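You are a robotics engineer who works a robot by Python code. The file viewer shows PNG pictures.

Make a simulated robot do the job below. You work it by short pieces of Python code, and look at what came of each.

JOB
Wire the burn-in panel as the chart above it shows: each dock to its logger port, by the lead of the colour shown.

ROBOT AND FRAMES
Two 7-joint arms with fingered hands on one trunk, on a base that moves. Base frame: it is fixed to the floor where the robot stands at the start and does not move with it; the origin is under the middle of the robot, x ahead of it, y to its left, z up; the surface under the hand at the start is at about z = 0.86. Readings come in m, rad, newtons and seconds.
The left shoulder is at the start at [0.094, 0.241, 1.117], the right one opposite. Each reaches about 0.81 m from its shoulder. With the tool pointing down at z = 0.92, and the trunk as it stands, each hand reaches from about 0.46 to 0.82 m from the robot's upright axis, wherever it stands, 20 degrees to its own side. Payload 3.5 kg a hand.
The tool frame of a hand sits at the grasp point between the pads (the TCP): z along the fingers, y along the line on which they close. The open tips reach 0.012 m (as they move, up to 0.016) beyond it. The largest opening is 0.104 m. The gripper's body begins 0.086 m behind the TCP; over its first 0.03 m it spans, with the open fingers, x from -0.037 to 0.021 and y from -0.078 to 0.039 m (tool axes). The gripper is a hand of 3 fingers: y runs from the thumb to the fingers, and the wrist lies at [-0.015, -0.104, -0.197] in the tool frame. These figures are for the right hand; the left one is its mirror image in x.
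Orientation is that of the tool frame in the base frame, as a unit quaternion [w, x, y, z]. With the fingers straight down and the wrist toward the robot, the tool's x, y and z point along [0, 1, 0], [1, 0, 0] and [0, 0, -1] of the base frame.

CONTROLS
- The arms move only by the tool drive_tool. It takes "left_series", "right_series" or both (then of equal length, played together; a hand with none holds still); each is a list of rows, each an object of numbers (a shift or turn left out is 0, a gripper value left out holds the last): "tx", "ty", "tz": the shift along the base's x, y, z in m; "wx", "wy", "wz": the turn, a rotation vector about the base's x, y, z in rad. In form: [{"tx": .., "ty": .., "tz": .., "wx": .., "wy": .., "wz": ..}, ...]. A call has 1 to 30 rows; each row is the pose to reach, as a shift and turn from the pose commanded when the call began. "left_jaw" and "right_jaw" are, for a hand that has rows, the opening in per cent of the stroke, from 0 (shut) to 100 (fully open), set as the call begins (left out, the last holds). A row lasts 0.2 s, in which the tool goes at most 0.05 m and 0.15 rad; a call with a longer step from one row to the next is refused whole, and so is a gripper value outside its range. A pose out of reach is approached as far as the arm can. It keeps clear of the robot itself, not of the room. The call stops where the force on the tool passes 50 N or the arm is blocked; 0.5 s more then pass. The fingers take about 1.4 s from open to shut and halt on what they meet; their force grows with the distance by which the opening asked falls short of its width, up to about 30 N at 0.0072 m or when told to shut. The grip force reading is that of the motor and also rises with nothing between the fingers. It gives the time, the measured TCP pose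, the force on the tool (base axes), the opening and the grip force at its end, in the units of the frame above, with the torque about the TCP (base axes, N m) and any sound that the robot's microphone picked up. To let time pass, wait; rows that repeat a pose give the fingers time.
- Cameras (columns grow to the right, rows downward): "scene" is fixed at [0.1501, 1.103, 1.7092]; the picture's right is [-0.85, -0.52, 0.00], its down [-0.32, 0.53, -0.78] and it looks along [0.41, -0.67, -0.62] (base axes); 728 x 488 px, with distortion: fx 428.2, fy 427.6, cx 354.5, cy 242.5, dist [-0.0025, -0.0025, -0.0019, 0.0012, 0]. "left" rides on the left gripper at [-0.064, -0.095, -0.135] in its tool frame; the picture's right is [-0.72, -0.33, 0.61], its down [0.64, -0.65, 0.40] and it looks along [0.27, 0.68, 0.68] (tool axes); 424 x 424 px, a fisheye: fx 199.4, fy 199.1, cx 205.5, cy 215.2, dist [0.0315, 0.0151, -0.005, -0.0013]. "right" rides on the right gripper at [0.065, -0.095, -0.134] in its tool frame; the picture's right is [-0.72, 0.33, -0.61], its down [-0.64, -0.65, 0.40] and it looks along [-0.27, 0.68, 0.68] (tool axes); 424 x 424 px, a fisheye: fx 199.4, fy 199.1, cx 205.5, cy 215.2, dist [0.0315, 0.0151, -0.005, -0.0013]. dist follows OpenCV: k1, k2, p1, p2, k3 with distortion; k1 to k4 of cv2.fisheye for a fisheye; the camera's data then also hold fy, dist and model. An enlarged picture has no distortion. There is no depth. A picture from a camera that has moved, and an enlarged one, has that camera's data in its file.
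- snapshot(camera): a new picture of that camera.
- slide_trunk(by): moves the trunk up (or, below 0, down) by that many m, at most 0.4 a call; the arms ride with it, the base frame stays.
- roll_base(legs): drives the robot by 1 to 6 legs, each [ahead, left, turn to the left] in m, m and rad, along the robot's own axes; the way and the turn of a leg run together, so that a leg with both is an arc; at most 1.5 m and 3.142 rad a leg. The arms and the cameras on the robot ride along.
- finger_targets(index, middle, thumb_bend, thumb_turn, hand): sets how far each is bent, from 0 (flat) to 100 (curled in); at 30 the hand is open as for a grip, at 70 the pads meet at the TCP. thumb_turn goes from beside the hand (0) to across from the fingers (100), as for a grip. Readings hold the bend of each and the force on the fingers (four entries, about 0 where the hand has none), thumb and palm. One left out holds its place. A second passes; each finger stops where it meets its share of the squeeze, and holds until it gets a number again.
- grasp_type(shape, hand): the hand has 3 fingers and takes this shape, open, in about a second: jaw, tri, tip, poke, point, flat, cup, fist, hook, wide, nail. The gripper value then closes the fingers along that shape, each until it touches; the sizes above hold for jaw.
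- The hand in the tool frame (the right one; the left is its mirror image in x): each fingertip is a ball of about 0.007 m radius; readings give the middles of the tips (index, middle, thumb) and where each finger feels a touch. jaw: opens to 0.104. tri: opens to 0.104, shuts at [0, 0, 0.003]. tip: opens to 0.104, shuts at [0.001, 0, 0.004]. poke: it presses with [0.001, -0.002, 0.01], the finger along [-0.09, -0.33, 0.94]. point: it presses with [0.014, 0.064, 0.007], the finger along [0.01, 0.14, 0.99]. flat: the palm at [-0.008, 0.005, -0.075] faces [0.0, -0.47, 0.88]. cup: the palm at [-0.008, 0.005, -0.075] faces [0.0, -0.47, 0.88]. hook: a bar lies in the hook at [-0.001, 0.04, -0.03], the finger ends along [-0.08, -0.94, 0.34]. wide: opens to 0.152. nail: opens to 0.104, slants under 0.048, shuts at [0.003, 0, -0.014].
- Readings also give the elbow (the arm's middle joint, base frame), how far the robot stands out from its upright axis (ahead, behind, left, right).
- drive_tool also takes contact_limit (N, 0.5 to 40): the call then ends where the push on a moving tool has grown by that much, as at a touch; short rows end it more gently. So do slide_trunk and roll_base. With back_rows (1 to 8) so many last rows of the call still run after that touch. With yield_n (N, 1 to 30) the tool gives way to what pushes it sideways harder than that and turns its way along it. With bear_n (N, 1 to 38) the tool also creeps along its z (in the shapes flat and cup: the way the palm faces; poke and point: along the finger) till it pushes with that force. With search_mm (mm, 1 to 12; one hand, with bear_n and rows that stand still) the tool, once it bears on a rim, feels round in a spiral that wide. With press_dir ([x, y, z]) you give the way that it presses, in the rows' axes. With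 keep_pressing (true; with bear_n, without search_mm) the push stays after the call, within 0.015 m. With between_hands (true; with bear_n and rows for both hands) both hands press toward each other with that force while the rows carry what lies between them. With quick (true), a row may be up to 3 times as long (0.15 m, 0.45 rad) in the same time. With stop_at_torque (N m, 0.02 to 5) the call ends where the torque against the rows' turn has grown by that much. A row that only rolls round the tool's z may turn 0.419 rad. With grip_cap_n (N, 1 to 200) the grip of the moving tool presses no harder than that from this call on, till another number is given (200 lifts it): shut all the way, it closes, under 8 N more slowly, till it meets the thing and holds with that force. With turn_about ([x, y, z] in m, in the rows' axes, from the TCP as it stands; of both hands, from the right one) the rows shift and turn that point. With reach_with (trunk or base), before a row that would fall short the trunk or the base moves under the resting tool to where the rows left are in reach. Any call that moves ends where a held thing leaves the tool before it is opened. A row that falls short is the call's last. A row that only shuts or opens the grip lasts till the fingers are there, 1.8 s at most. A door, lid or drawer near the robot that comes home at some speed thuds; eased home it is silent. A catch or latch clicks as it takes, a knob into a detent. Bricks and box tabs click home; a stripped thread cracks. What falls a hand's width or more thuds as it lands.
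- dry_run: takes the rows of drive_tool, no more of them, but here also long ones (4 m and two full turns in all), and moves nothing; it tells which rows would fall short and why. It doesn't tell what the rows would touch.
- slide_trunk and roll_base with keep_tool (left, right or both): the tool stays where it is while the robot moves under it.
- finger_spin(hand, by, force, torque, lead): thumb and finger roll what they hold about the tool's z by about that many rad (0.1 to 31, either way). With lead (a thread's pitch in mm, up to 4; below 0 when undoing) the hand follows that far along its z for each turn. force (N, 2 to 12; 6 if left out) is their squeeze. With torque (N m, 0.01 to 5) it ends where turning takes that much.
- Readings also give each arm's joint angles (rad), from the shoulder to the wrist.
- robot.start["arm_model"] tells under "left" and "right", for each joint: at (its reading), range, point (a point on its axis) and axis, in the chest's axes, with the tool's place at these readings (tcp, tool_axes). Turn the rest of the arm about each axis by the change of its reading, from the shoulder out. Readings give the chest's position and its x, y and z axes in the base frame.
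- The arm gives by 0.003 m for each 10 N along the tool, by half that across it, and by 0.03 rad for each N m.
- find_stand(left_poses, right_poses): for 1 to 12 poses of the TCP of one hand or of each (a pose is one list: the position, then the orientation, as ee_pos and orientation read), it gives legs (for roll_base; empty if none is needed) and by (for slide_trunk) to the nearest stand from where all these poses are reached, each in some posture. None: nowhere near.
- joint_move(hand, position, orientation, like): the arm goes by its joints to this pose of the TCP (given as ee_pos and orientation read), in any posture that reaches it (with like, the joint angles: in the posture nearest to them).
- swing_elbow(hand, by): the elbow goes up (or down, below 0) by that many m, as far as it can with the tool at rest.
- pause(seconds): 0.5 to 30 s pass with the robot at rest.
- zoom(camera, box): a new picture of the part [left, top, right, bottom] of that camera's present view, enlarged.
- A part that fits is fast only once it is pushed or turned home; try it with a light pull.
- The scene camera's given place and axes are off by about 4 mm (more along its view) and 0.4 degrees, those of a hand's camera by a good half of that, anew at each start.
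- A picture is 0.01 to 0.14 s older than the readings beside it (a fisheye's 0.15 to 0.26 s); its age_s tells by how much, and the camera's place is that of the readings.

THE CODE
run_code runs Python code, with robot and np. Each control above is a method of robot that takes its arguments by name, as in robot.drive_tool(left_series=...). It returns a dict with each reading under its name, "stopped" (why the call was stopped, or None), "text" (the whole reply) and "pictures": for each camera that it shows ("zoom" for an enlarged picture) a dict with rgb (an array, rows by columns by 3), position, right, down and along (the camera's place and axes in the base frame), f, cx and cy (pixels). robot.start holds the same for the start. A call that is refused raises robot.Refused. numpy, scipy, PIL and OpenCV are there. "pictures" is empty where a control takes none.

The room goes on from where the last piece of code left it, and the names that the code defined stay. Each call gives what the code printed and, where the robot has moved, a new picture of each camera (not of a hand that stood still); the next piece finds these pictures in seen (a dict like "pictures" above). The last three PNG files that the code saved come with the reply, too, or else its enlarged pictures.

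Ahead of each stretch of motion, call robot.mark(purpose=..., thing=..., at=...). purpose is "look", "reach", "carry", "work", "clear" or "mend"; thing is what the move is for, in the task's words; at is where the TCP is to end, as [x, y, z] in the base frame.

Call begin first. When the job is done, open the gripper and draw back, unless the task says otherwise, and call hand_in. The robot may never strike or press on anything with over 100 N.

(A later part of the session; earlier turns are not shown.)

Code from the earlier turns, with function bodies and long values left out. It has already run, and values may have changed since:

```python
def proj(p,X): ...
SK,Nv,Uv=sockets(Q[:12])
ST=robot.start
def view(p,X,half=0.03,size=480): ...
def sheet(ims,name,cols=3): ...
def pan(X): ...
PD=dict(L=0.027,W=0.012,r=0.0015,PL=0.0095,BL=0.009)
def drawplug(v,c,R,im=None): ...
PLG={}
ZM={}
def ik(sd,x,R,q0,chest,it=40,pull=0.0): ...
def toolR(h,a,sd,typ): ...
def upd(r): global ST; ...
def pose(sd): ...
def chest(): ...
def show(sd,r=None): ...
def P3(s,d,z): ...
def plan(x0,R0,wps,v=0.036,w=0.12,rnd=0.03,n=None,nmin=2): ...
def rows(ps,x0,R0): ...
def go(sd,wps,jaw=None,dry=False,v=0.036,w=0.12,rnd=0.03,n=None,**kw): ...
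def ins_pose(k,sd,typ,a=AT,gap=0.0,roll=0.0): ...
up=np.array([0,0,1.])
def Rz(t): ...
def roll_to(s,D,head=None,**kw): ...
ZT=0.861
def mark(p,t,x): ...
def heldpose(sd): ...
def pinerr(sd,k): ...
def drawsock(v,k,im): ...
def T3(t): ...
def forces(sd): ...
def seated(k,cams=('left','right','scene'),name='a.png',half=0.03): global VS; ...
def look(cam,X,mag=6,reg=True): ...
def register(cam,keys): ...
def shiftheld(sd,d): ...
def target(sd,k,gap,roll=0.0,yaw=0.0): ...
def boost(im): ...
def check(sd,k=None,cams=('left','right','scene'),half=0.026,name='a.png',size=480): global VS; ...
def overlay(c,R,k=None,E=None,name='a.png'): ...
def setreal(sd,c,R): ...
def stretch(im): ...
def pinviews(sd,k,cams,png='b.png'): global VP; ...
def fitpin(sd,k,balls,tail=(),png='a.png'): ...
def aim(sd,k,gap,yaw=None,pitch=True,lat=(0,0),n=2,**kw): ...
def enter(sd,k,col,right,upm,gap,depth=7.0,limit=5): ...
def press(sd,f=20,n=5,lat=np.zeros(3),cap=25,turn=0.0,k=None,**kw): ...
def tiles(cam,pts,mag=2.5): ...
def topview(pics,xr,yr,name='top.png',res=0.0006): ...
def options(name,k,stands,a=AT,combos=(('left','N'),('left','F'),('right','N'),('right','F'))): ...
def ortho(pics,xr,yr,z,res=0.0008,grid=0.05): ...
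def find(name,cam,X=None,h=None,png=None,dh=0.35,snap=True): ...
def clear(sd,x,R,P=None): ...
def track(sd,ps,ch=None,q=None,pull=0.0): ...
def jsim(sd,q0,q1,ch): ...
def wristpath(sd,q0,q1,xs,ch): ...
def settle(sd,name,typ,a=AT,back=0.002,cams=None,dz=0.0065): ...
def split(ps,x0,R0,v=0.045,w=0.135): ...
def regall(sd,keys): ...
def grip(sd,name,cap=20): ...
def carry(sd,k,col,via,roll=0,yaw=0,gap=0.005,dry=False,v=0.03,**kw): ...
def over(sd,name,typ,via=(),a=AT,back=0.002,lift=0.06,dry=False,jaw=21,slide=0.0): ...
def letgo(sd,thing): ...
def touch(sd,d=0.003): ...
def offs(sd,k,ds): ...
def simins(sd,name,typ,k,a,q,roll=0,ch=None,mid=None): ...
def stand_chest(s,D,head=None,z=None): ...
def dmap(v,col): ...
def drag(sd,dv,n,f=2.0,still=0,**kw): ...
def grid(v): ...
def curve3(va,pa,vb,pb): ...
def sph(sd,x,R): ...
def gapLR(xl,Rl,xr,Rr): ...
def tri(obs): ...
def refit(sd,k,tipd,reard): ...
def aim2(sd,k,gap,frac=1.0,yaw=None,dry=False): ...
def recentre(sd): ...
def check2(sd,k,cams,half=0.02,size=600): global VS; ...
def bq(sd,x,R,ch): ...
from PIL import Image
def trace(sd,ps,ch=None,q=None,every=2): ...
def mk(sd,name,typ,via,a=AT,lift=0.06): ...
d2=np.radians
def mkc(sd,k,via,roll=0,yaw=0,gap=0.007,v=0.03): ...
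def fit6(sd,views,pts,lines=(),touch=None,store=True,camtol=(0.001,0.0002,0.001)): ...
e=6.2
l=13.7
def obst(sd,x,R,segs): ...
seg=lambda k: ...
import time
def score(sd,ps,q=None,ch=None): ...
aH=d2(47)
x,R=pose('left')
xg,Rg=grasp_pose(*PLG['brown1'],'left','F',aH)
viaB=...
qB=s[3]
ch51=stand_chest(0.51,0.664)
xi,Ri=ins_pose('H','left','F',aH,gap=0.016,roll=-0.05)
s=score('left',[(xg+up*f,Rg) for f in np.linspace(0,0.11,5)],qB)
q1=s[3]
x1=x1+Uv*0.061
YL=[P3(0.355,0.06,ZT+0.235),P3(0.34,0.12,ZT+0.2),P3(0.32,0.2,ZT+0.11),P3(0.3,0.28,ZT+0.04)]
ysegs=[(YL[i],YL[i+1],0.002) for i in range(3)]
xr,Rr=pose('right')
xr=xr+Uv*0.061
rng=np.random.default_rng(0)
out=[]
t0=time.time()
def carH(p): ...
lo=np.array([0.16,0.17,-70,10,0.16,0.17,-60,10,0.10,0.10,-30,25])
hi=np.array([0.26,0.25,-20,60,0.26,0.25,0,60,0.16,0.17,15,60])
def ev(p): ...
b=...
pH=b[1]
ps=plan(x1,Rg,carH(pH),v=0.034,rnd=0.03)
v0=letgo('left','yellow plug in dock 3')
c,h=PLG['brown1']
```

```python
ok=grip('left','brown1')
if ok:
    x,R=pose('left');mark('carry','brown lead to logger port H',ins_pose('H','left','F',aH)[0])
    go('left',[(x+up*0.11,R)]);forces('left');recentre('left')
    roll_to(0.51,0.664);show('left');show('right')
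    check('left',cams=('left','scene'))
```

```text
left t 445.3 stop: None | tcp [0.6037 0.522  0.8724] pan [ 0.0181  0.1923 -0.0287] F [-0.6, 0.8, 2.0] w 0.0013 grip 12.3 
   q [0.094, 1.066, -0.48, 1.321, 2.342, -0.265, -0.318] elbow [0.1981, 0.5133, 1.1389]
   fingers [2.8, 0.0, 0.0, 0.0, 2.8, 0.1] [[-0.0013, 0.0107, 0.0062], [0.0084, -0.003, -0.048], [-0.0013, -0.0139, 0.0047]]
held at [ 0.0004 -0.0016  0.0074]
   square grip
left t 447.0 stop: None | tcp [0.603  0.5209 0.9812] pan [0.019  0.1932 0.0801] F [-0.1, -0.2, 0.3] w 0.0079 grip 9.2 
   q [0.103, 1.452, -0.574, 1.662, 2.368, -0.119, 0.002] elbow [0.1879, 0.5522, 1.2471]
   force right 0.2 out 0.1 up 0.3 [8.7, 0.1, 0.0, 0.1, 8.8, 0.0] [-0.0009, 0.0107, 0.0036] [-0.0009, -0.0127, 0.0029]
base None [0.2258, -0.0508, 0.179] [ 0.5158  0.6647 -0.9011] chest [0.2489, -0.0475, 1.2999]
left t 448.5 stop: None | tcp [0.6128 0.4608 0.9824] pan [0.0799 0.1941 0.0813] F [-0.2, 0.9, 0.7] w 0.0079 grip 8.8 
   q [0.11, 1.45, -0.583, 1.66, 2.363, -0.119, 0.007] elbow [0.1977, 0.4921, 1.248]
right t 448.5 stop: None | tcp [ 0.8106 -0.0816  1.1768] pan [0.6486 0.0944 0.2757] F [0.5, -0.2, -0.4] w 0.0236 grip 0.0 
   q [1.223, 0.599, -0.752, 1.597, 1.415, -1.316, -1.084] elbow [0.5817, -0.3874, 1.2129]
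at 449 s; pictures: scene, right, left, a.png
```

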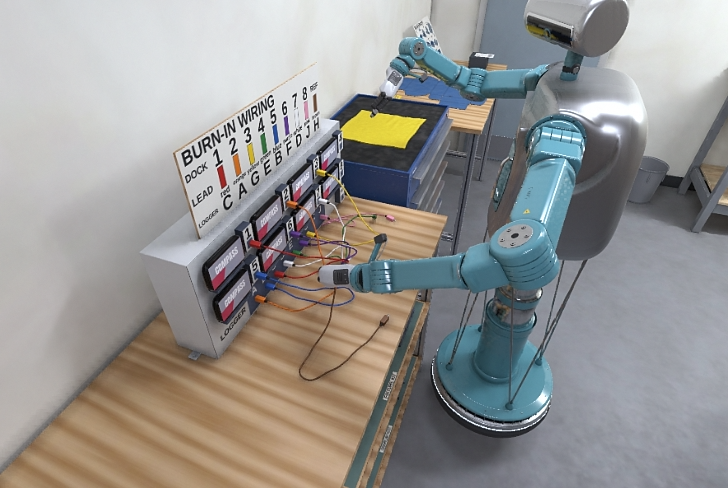

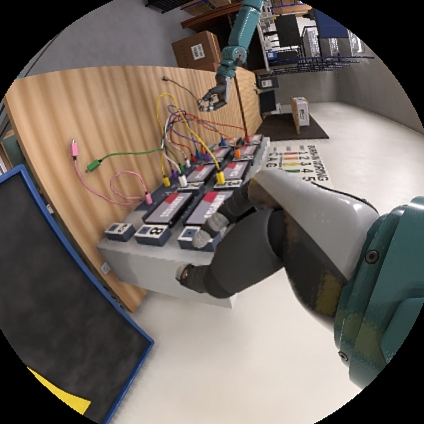

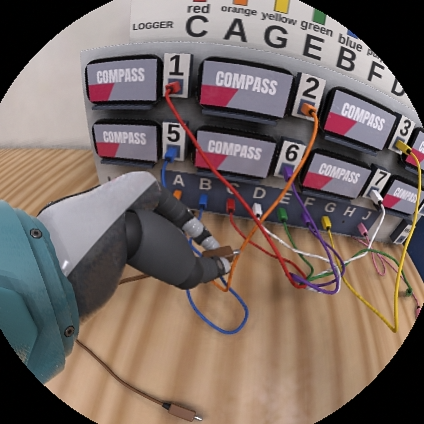

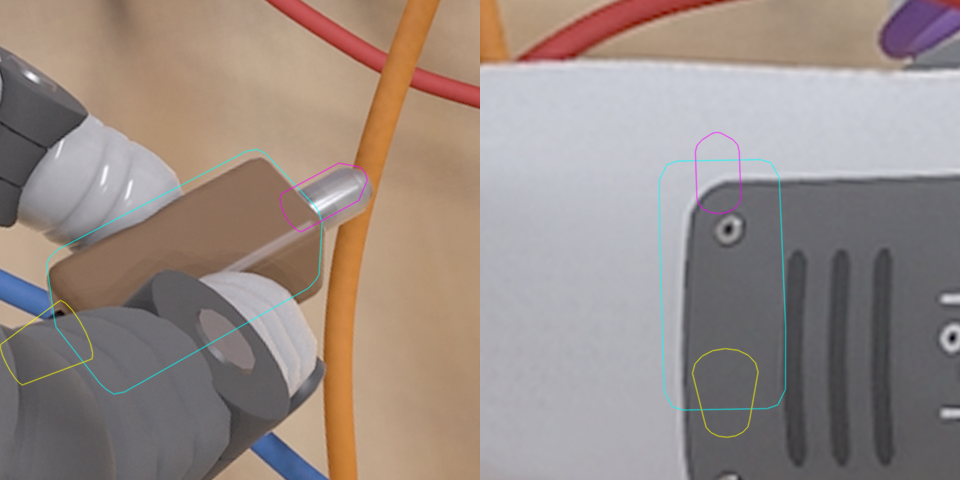

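```python
xi,Ri=target('left','H',0.007,-0.1,0.03);x,R=pose('left')
F=lambda h,a:toolR(d2(h),d2(a),'left','F')
W=[(P3(0.2,0.18,ZT+0.21),F(-58,54)),(P3(0.34,0.225,ZT+0.195),F(-58,16)),(P3(0.44,0.115,ZT+0.165),F(-28,44)),(P3(0.41,0.075,ZT+0.075),Ri),(xi-Nv*0.02+up*0.008+Uv*0.005,Ri),(xi,Ri)]
ps=split(plan(x,R,W,v=0.034,rnd=0.03),x,R,w=0.148);print(len(ps));track('left',ps);trace('left',ps)
xr,Rr=pose('right');print([gapLR(a,b_,xr,Rr)[0] for a,b_ in ps[8::2]])
print([min(o[0] for o in obst('left',a,b_,ysegs)) for a,b_ in ps[6::2]])
print(robot.dry_run(left_series=rows(ps[:30],x,R))['text'][:200])
```

```text
27
  track: err 0.0001 margin 0.18 (end 0.26) elbow z 1.077 panel 0.024 bench 0.039 [ 0.82  0.07 -0.97  1.02 -0.29 -1.47  2.75]
0 [0.09 0.19 0.09] e0.000 m0.53 [ 0.16  1.47 -0.64  1.7   2.33 -0.1   0.07] el [0.2  0.49 1.26]
2 [0.14 0.19 0.13] e0.000 m0.67 [ 0.64  1.52 -1.08  1.84  1.49 -0.07  0.99] el [0.21 0.49 1.27]
4 [0.19 0.18 0.16] e0.000 m0.54 [ 0.62  1.49 -0.95  1.98  1.   -0.17  1.52] el [0.21 0.49 1.27]
6 [0.24 0.19 0.17] e0.000 m0.34 [ 0.64  1.39 -0.85  2.17  0.73 -0.61  1.7 ] el [0.23 0.49 1.25]
8 [0.29 0.21 0.16] e0.000 m0.21 [ 0.77  1.17 -0.88  2.3   0.65 -1.13  1.67] el [0.28 0.48 1.2 ]
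10 [0.34 0.22 0.15] e0.000 m0.19 [ 0.93  0.86 -1.    2.32  0.57 -1.63  1.64] el [0.36 0.43 1.17]
12 [0.37 0.19 0.15] e0.000 m0.28 [ 0.89  0.72 -1.04  2.23  0.37 -1.63  1.82] el [0.38 0.4  1.14]
14 [0.4  0.15 0.14] e0.000 m0.40 [ 0.85  0.57 -1.06  2.09  0.16 -1.61  2.01] el [0.4  0.37 1.12]
16 [0.44 0.12 0.13] e0.000 m0.44 [ 0.81  0.4  -1.08  1.91 -0.04 -1.57  2.21] el [0.41 0.32 1.1 ]
18 [0.43 0.1  0.1 ] e0.000 m0.37 [ 0.78  0.29 -1.08  1.74 -0.17 -1.63  2.37] el [0.42 0.29 1.08]
20 [0.42 0.09 0.07] e0.000 m0.33 [ 0.76  0.17 -1.06  1.53 -0.27 -1.68  2.54] el [0.42 0.25 1.08]
22 [0.41 0.08 0.04] e0.000 m0.29 [ 0.77  0.03 -1.02  1.25 -0.32 -1.69  2.71] el [0.43 0.22 1.08]
24 [0.36 0.06 0.02] e0.000 m0.27 [ 0.77  0.09 -0.98  1.17 -0.3  -1.58  2.74] el [0.43 0.23 1.08]
26 [0.35 0.04 0.01] e0.000 m0.26 [ 0.82  0.07 -0.97  1.02 -0.29 -1.47  2.75] el [0.44 0.23 1.09]
[np.float64(0.316), np.float64(0.249), np.float64(0.21), np.float64(0.171), np.float64(0.134), np.float64(0.123), np.float64(0.115), np.float64(0.121), np.float64(0.17), np.float64(0.182)]
[0.094, 0.059, 0.048, 0.022, 0.019, 0.025, 0.023, 0.032, 0.048, 0.027, 0.03]
every row is in reach
left fingertips at the last pose, as now bent (base frame): [[0.818, 0.234, 0.903], [0.769, 0.215, 0.939], [0.822, 0.212, 0.905]]
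at 449 s; pictures: scene
```

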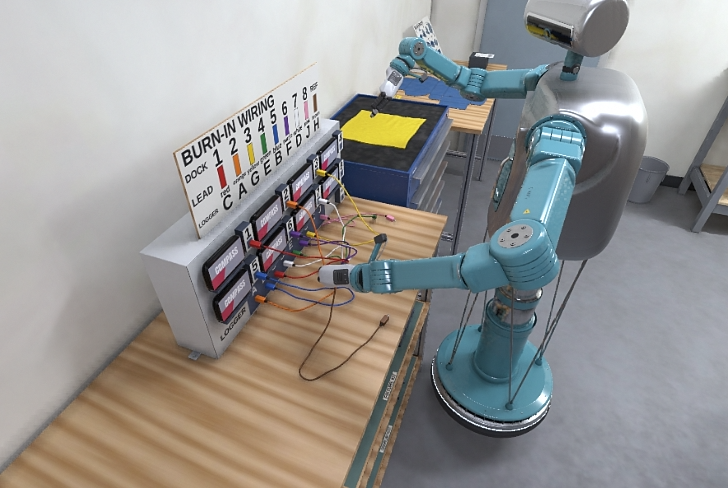

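```python
def minq6(sd,ps):
    q=np.array(ST[sd+'_joint angles']);ch=chest();rg=ZM[sd][4];o=[]
    for a,b in ps:
        q1,e,P=ik(sd,a,b,q,ch,10,0.0);o.append((abs(q1[5]),np.abs(q1-q).max(),np.minimum(q1-rg[:,0],rg[:,1]-q1).min()));q=q1
    o=np.array(o);return o[:,0].min().round(2),o[:,1].max().round(2),o[:,2].min().round(2),q.round(2)
for h,a in((-58,54),(-58,40),(-70,45),(-45,35),(-45,50),(-70,30),(-55,28)):
    W[0]=(P3(0.2,0.18,ZT+0.21),F(h,a));ps=split(plan(x,R,W,v=0.034,rnd=0.03),x,R,w=0.148);print(h,a,len(ps),minq6('left',ps))
```

```text
-58 54 27 (np.float64(0.07), np.float64(0.62), np.float64(0.18), array([ 0.82,  0.07, -0.97,  1.02, -0.29, -1.47,  2.75]))
-58 40 26 (np.float64(0.09), np.float64(0.87), np.float64(0.19), array([ 0.84,  0.09, -1.02,  1.02, -0.24, -1.47,  2.77]))
-70 45 26 (np.float64(0.13), np.float64(0.38), np.float64(0.2), array([ 0.82,  0.07, -0.98,  1.02, -0.28, -1.47,  2.75]))
-45 35 26 (np.float64(0.05), np.float64(1.22), np.float64(0.19), array([ 0.86,  0.1 , -1.08,  1.02, -0.19, -1.48,  2.8 ]))
-45 50 27 (np.float64(0.06), np.float64(1.26), np.float64(0.0), array([ 0.76,  0.03, -0.84,  1.02,  2.74,  1.44, -0.47]))
-70 30 26 (np.float64(0.11), np.float64(0.57), np.float64(0.2), array([ 0.83,  0.08, -1.01,  1.02, -0.25, -1.47,  2.77]))
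-55 28 26 (np.float64(0.07), np.float64(0.91), np.float64(0.2), array([ 0.85,  0.09, -1.04,  1.02, -0.23, -1.48,  2.78]))
at 449 s; pictures: none, as the robot has not moved
```

```python
W[0]=(P3(0.2,0.18,ZT+0.21),F(-70,44));ps=split(plan(x,R,W,v=0.034,rnd=0.03),x,R,w=0.148)
n=int(np.argmin([np.linalg.norm(p-P3(0.425,0.09,ZT+0.11)) for p,_ in ps]));print(n,pan(ps[n][0]))
upd(robot.drive_tool(left_series=rows(ps[:n+1],x,R)));show('left');forces('left')
z=robot.zoom(camera='scene',box=[250,170,430,350])['pictures']['zoom'];Image.fromarray(z['rgb']).save('b.png')
X=P3(0.33,0.13,ZT+0.06);v=view(look('right',X,2),X,0.22,900);Image.fromarray(v['rgb']).save('c.png')
```

```text
19 [0.4212 0.09   0.0686]
left t 453.8 stop: None | tcp [0.7758 0.1426 0.9692] pan [0.4217 0.0893 0.0681] F [-0.3, -0.3, -0.3] w 0.0093 grip 8.7 
   q [0.759, 0.159, -1.052, 1.515, -0.274, -1.676, 2.536] elbow [0.4203, 0.253, 1.0735]
   force right 0.2 out 0.3 up -0.3 [8.2, 0.1, 0.0, 0.0, 8.2, 0.0] [-0.0009, 0.0107, 0.0036] [-0.0014, -0.012, 0.0034]
at 456 s; pictures: scene, left, b.png, c.png
```

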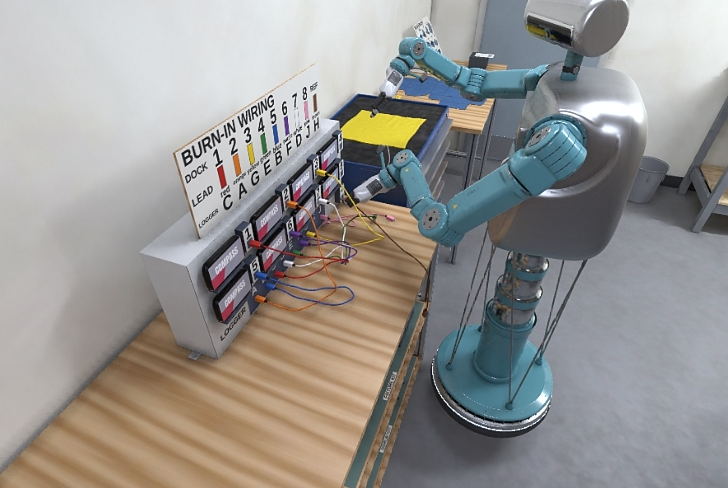

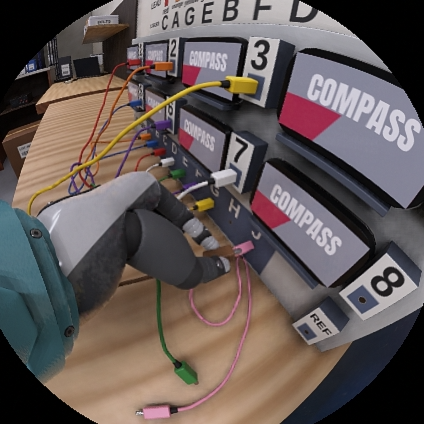

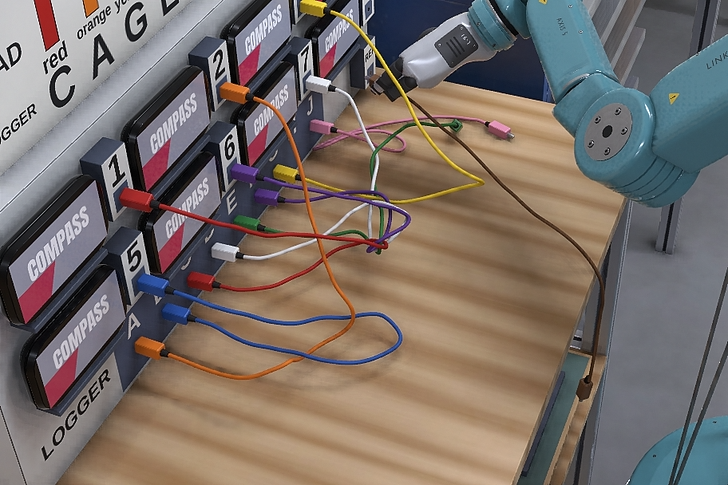

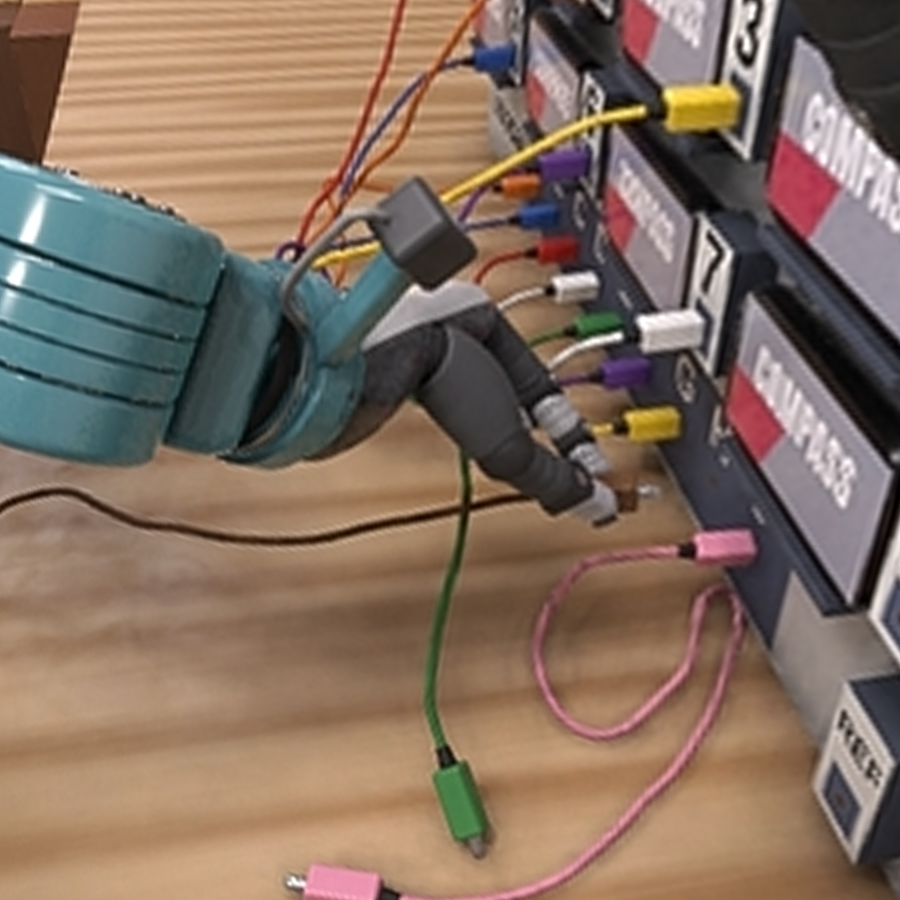

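```python
recentre('left')
xi,Ri=target('left','H',0.007,-0.1,0.03);x,R=pose('left')
W=[(P3(0.408,0.073,ZT+0.072),Ri),(xi-Nv*0.02+up*0.008+Uv*0.005,Ri),(xi,Ri)]
ps=split(plan(x,R,W,v=0.022,rnd=0.02),x,R,w=0.148)+[(xi,Ri)];print(len(ps));track('left',ps)
mark('carry','brown lead to logger port H',target('left','H',-PD['PL'],-0.1,0.03)[0])
upd(robot.drive_tool(left_series=rows(ps,x,R)));show('left');forces('left');recentre('left')
register('right','H48R');check('left','H',size=520)
```

```text
9
  track: err 0.0000 margin 0.26 (end 0.26) elbow z 1.077 panel 0.024 bench 0.039 [ 0.82  0.06 -0.97  1.   -0.3  -1.46  2.75]
left t 458.7 stop: None | tcp [0.8141 0.2249 0.9058] pan [0.3474 0.0372 0.0047] F [-0.9, -2.1, 0.3] w 0.0059 grip 8.7 
   q [0.813, 0.065, -0.969, 1.011, -0.304, -1.471, 2.747] elbow [0.4438, 0.2298, 1.088]
   force right 1.9 out 1.3 up 0.3 [8.9, 0.0, 0.1, 0.0, 9.0, 0.1] [-0.0005, 0.0093, 0.0045] [-0.0012, -0.0136, 0.0035]
  register right ['H', '4', '8', 'R'] shift mm [-0.7  3.2 -0.8] turn mrad [ 0.  -0.7 -0.1] worst 0.4
   pin tip: right -1.1, gap 8.5, up -0.4 mm; axis right -2.0 up 0.3 deg
at 460 s; pictures: scene, left, a.png
```

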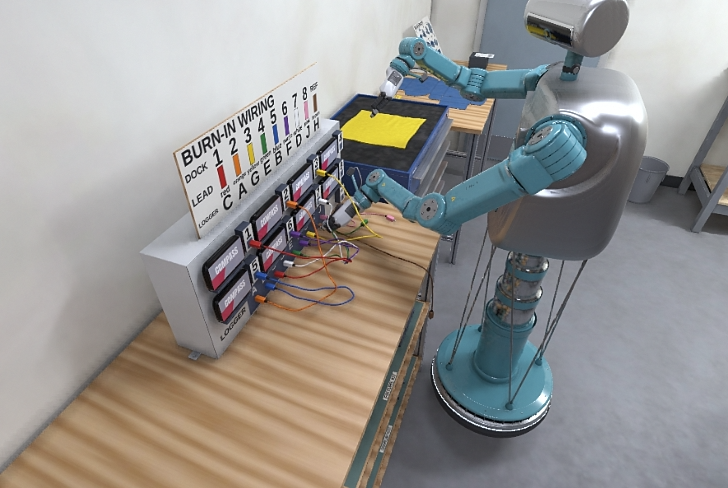

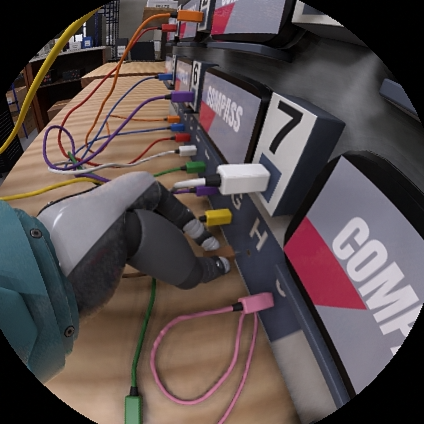

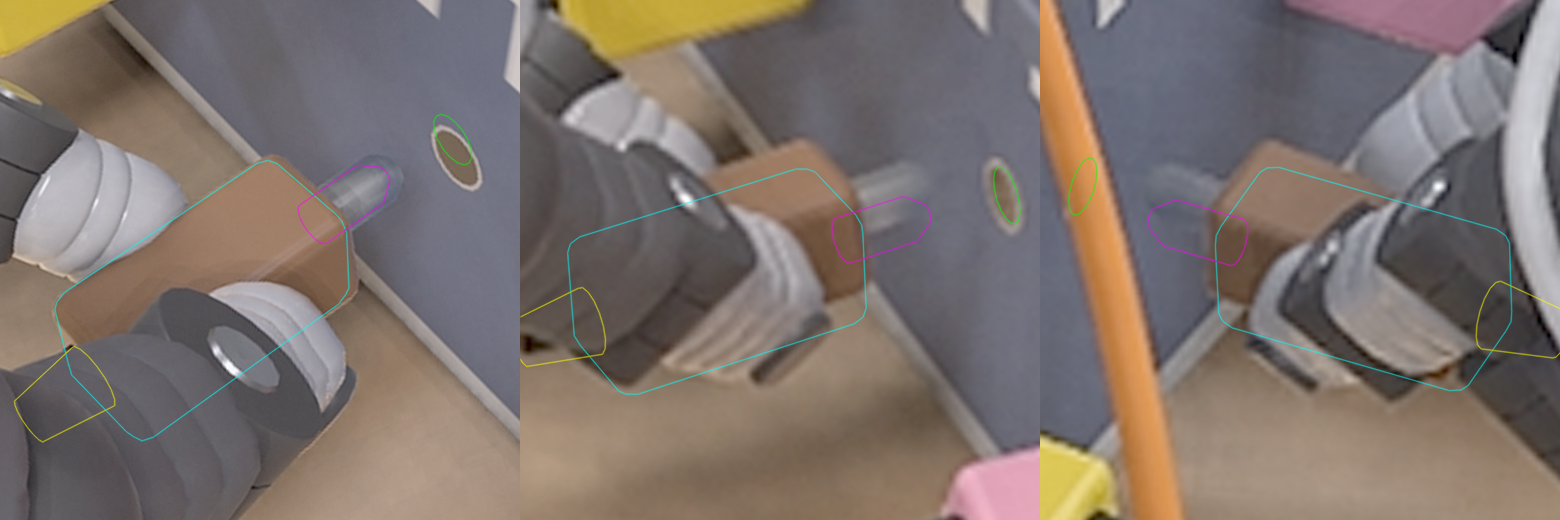

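```python
o=refit('left','H',[np.array([11,-25]),np.array([1,-34]),np.array([-2,-33])],[np.array([-6,-15]),np.array([-1,-8]),np.array([-5,-9])])
register('left','H8R');check('left','H',size=520)
aim2('left','H',0.003,1.0,yaw=0.0,dry=True)
```

```text
res [-1.5  0.1  0.7  0.4  0.7  0.5  0.3 -0.9  0.1 -0.5 -0.2  0.5]
   pin tip: right -0.9, gap 8.3, up 3.8 mm; axis right -0.7 up 5.0 deg
  register left ['H'] shift mm [0.4 1.4 1. ] turn mrad [ 1.  -0.4  0.2] worst 0.1
   pin tip: right -0.9, gap 8.3, up 3.8 mm; axis right -0.7 up 5.0 deg
every row is in reach
left fingertips at the last pose, as now bent (base frame): [[0.841, 0.238, 0.901], [0.794, 0.219, 0.943], [0.844, 0.215, 0.904]]
  track: err 0.0000 margin 0.31 (end 0.34) elbow z 1.096 panel 0.002 bench 0.039 [ 0.92 -0.02 -0.94  0.78 -0.23 -1.38  2.67]
at 460 s; pictures: scene, a.png
```

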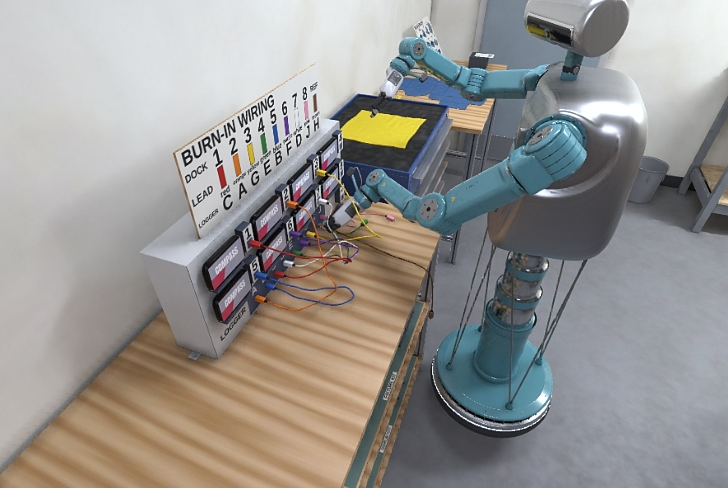

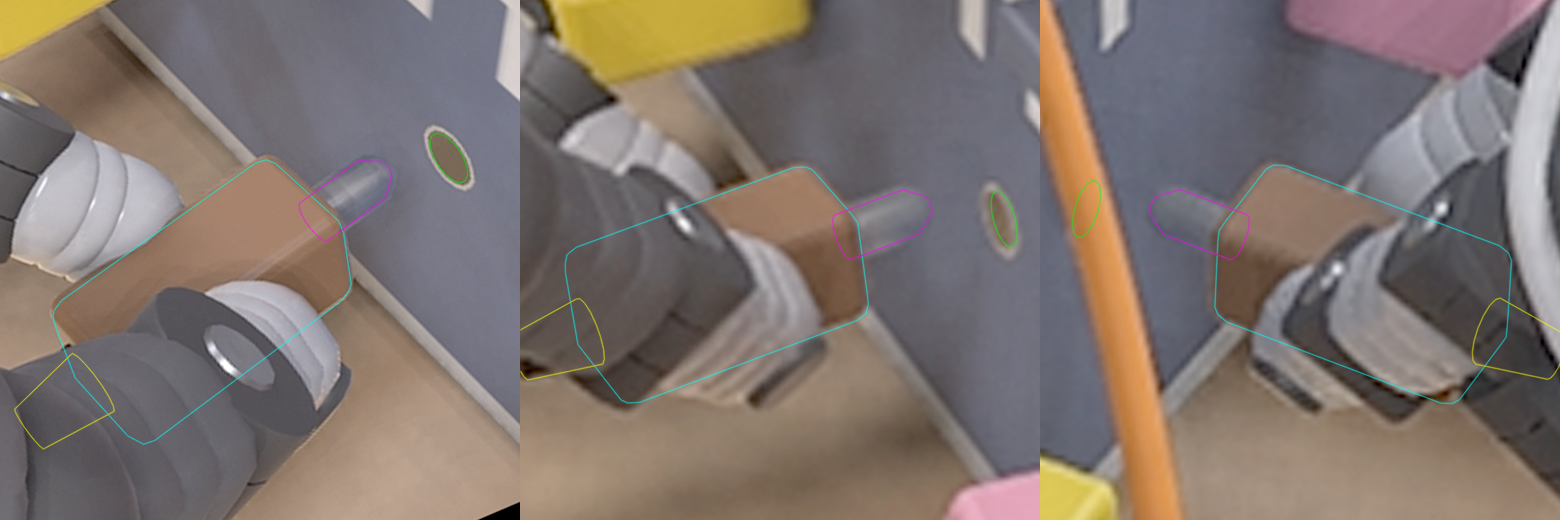

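```python
aim2('left','H',0.003,0.7,yaw=0.0)
register('right','H48R');register('left','H8R');check('left','H',size=520)
```

```text
left t 460.9 stop: None | tcp [0.8208 0.2242 0.9052] pan [0.3493 0.0307 0.0041] F [-1.0, -0.8, 0.7] w 0.0059 grip 8.8 
   q [0.848, 0.04, -0.944, 0.946, -0.255, -1.459, 2.686] elbow [0.4515, 0.2244, 1.0955]
   force right 0.6 out 1.1 up 0.7 [9.0, 0.0, 0.1, 0.0, 8.9, 0.1] [-0.0005, 0.0093, 0.0045] [-0.0012, -0.0136, 0.0035]
   pin tip: right 1.1, gap 1.9, up 1.4 mm; axis right -0.4 up 1.4 deg
  register right ['H', '4', '8', 'R'] shift mm [-0.6  3.2 -0.8] turn mrad [-0.1 -0.7 -0.1] worst 0.4
  register left none
   pin tip: right 1.1, gap 1.9, up 1.4 mm; axis right -0.4 up 1.4 deg
at 461 s; pictures: scene, left, a.png
```

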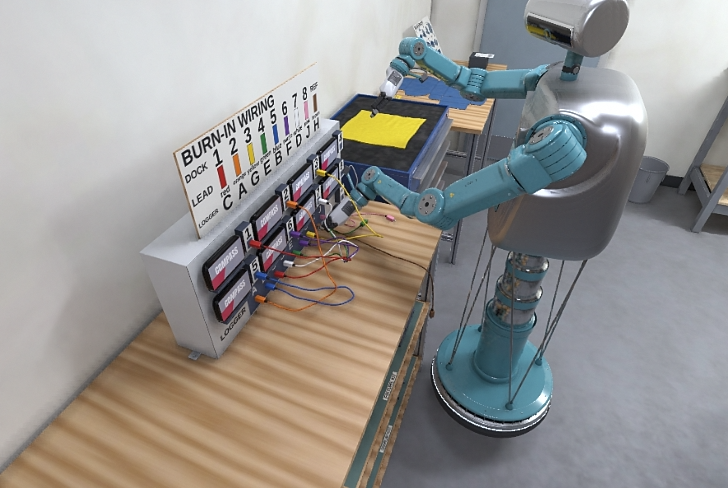

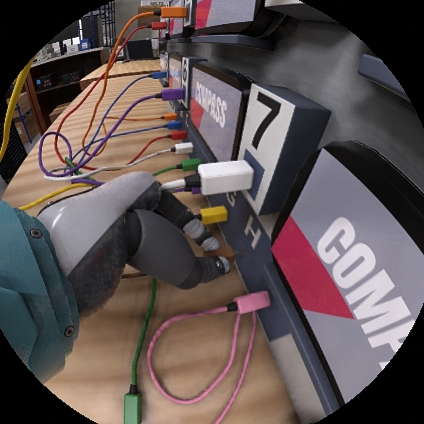

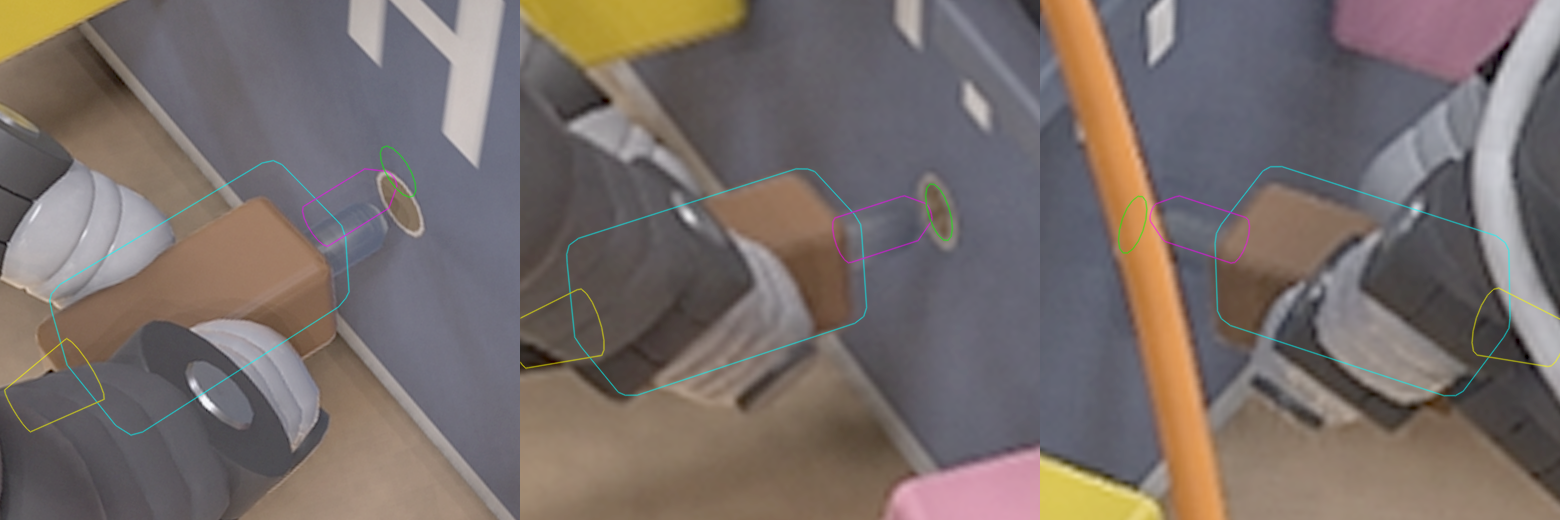

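```python
o=offs('left','H',[np.array([-15,6]),np.array([-12,11]),np.array([1,18])]);print(o)
if abs(o[0])<2 and abs(o[1])<2:
    d=enter('left','H','brown',*o)
    register('right','48R');seated('H',name='a.png')
```

```text
res [ 0.6  0.   0.  -0.5  0.5  0.4]
   pin tip: right 0.2, gap 2.7, up -0.2 mm; axis right -0.4 up 1.4 deg
(np.float64(0.15740461627900218), np.float64(-0.16194614231901383), np.float64(2.747791646830277))
left t 462.8 stop: stopped in row 5 (left hand): the force on the tool changed by as much as was asked; the commanded pose now lies on the row's line, as far along as the tool got | tcp [0.8264 0.225  0.9044] pan [0.3495 0.0251 0.0033] F [-1.0, -1.6, 0.6] w 0.0048 grip 19.3 
   q [0.864, 0.023, -0.937, 0.899, -0.257, -1.433, 2.686] elbow [0.4532, 0.2199, 1.1005]
   force right 1.4 out 1.3 up 0.6 [20.0, 0.0, 0.0, 0.0, 20.2, 0.0] [-0.0013, 0.0095, 0.0038] [0.0054, -0.0121, 0.0027]
   depth by the arm 2.9 mm
  register right ['4', '8', 'R'] shift mm [-0.7  2.2 -0.7] turn mrad [ 1.2 -0.9  1.2] worst 0.3
at 463 s; pictures: scene, left, a.png
```

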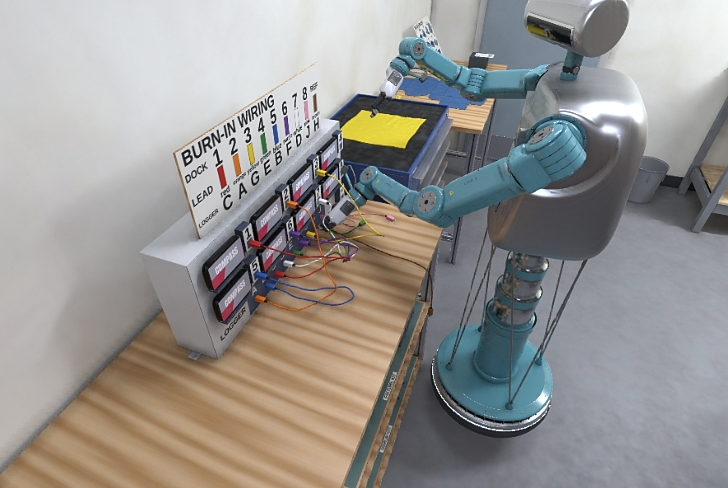

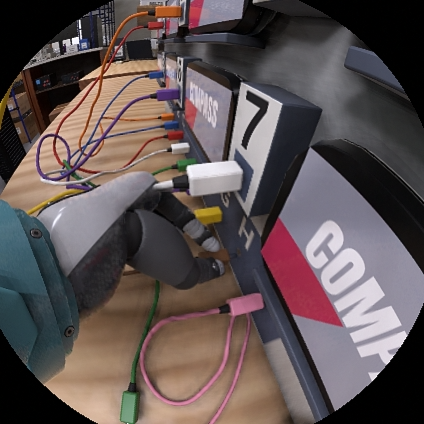

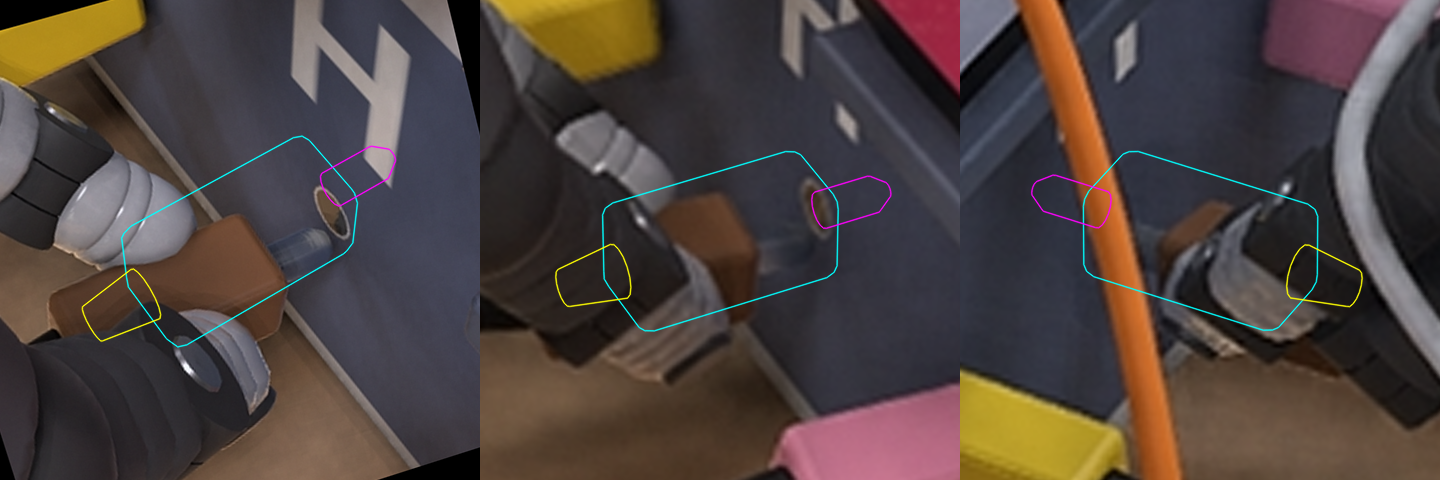

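```python
x,R=pose('left');mark('mend','brown plug below H: back off and re-aim',x-Nv*0.0045+up*0.002)
upd(robot.drive_tool(left_series=[T3(-Nv*0.003),T3(-Nv*0.0045+up*0.0015),T3(-Nv*0.0045+up*0.002),T3(-Nv*0.0045+up*0.002)]));show('left');forces('left')
register('right','H48R');register('left','H8R');check('left','H',size=520)
```

```text
left t 463.8 stop: None | tcp [0.8232 0.2257 0.9062] pan [0.3482 0.0281 0.0051] F [-0.3, -0.1, 0.0] w 0.0043 grip 8.7 
   q [0.852, 0.035, -0.937, 0.941, -0.258, -1.454, 2.681] elbow [0.4507, 0.2208, 1.0976]
   force right 0.0 out 0.3 up 0.0 [10.7, 0.1, 0.1, 0.0, 10.8, 0.0] [-0.0009, 0.01, 0.005] [0.004, -0.0118, 0.0033]
  register right ['H', '4', '8', 'R'] shift mm [-0.7  3.2 -0.7] turn mrad [-0.2 -0.6  0.2] worst 0.3
  register left none
   pin tip: right -0.8, gap 0.1, up 0.8 mm; axis right -0.3 up 1.4 deg
at 465 s; pictures: scene, left, a.png
```

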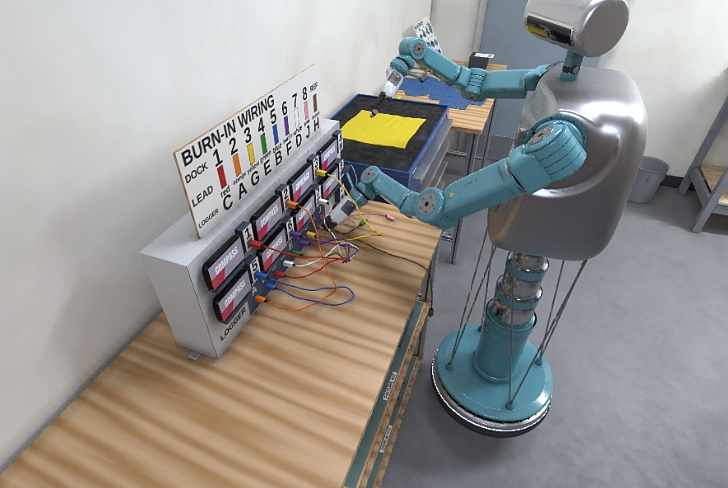

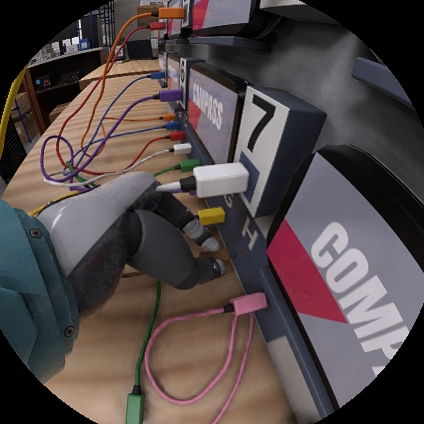

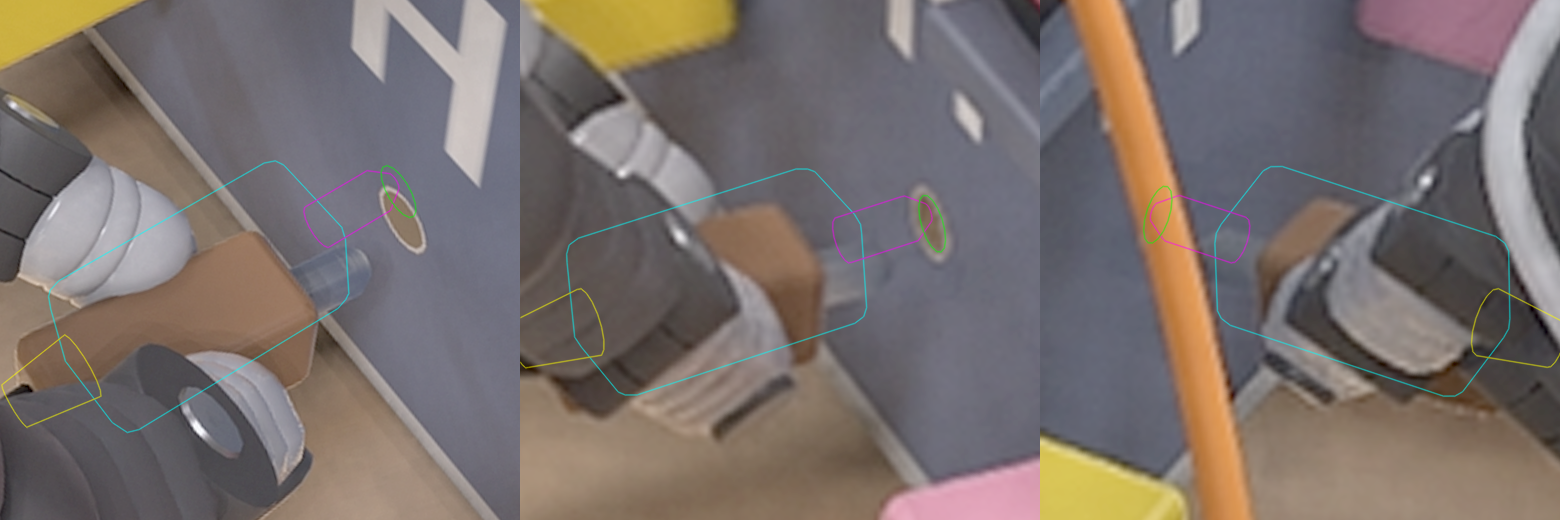

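```python
c,R=heldpose('left');X=c+R[:,0]*0.002-up*0.003
V2=VS=[view(look(cm,X),X,0.027,660) for cm in('left','right','scene')]
def stretch(im):
    g=im.astype(float);lo,hi=np.percentile(g,1),np.percentile(g,97);return (np.clip((g-lo)/(hi-lo),0,1)**0.8*255).astype(np.uint8)
sheet([stretch(v['rgb']) for v in V2],'a.png',3)
print([proj(v,SK['H']).round(1) for v in V2])
```

```text
[array([555., 203.]), array([571. , 240.1]), array([101.3, 227.1])]
at 465 s; pictures: a.png
```

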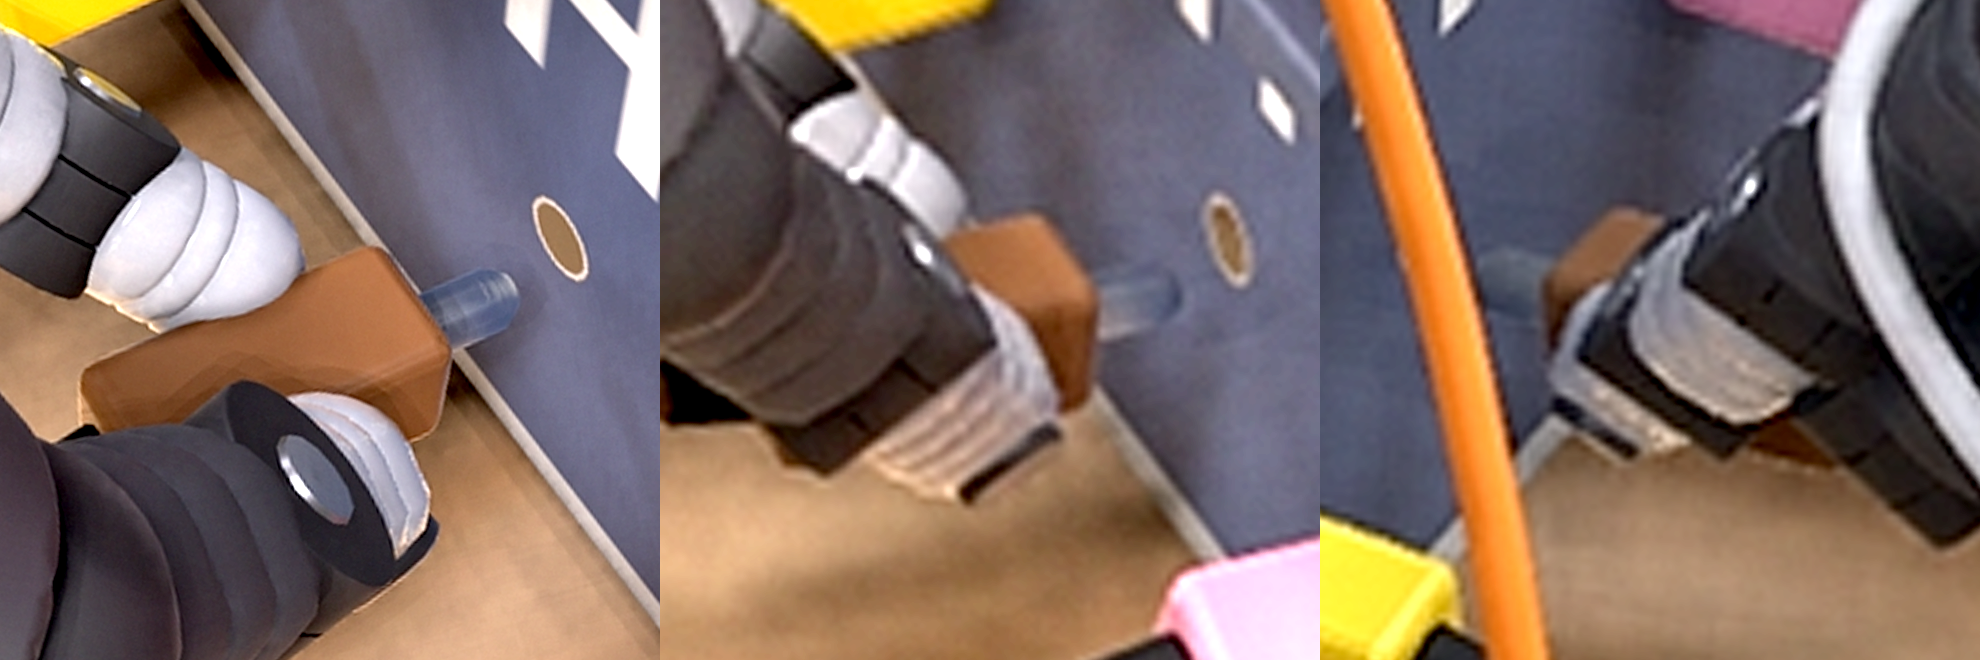

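```python
o0=np.array([6,35]);o1=np.array([-3,0]);A=np.array
pts=[(0,(23.5,0,0),A([518,287])-o0),(0,(l,e,e),A([378,246])-o0),(0,(l,-e,e),A([450,345])-o0),(0,(l,-e,-e),A([440,428])-o0),(0,(-l,e,e),A([80,375])-o0),
     (1,(23.5,0,0),A([526,285])-o1),(1,(l,e,e),A([375,212])-o1),(1,(l,-e,e),A([435,290])-o1),(1,(l,-e,-e),A([432,403])-o1),(1,(-l,-e,-e),A([125,463])-o1),
     (2,(23.5,0,0),(158,268)),(2,(l,-e,e),(295,207)),(2,(l,e,e),(223,282))]
lines=[(2,(-l,e,-e),(l,e,-e),(425,448)),(2,(-l,e,-e),(l,e,-e),(510,468))]
c,R=fit6('left',V2,pts,lines,camtol=(0.0004,0.0002,0.0002));pinerr('left','H')
sheet([drawsock(v,'H',drawplug(v,c,R,stretch(v['rgb']))) for v in V2],'a.png',3)
x,Rt=pose('left');T=np.array(ST['left_fingertips'])
print('tips in plug frame',[(R.T@(x+Rt@t-c)*1e3).round(1) for t in T[[0,2]]])
print(obst('left',x,Rt,[seg('7'),seg('J'),seg('G')]))
```

```text
res [-2.   1.4 -0.4 -2.   2.1 -0.   1.2  1.6 -1.1 -1.6 -3.2 -0.1  1.  -1.9  1.8 -1.2  0.   1.7 -0.4  3.1  0.6  1.2 -0.4 -2.7 -0.7 -0.7  0.4  0.8] cam [ 0.  -0.3 -0.3  0.1  0.1  0.1 -0.1 -0.  -0.1]
roll -2.5 deg (left side up +)
held [ 0.0047 -0.0011  0.0042]
   pin tip: right 0.3, gap 5.2, up -3.0 mm; axis right 1.2 up -4.8 deg
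tips in plug frame [array([ 3.8, 11.5,  3. ]), array([  0.3, -10.6,   1.7])]
[(0.007, 7), (0.016, 1), (0.002, 2)]
at 465 s; pictures: a.png
```

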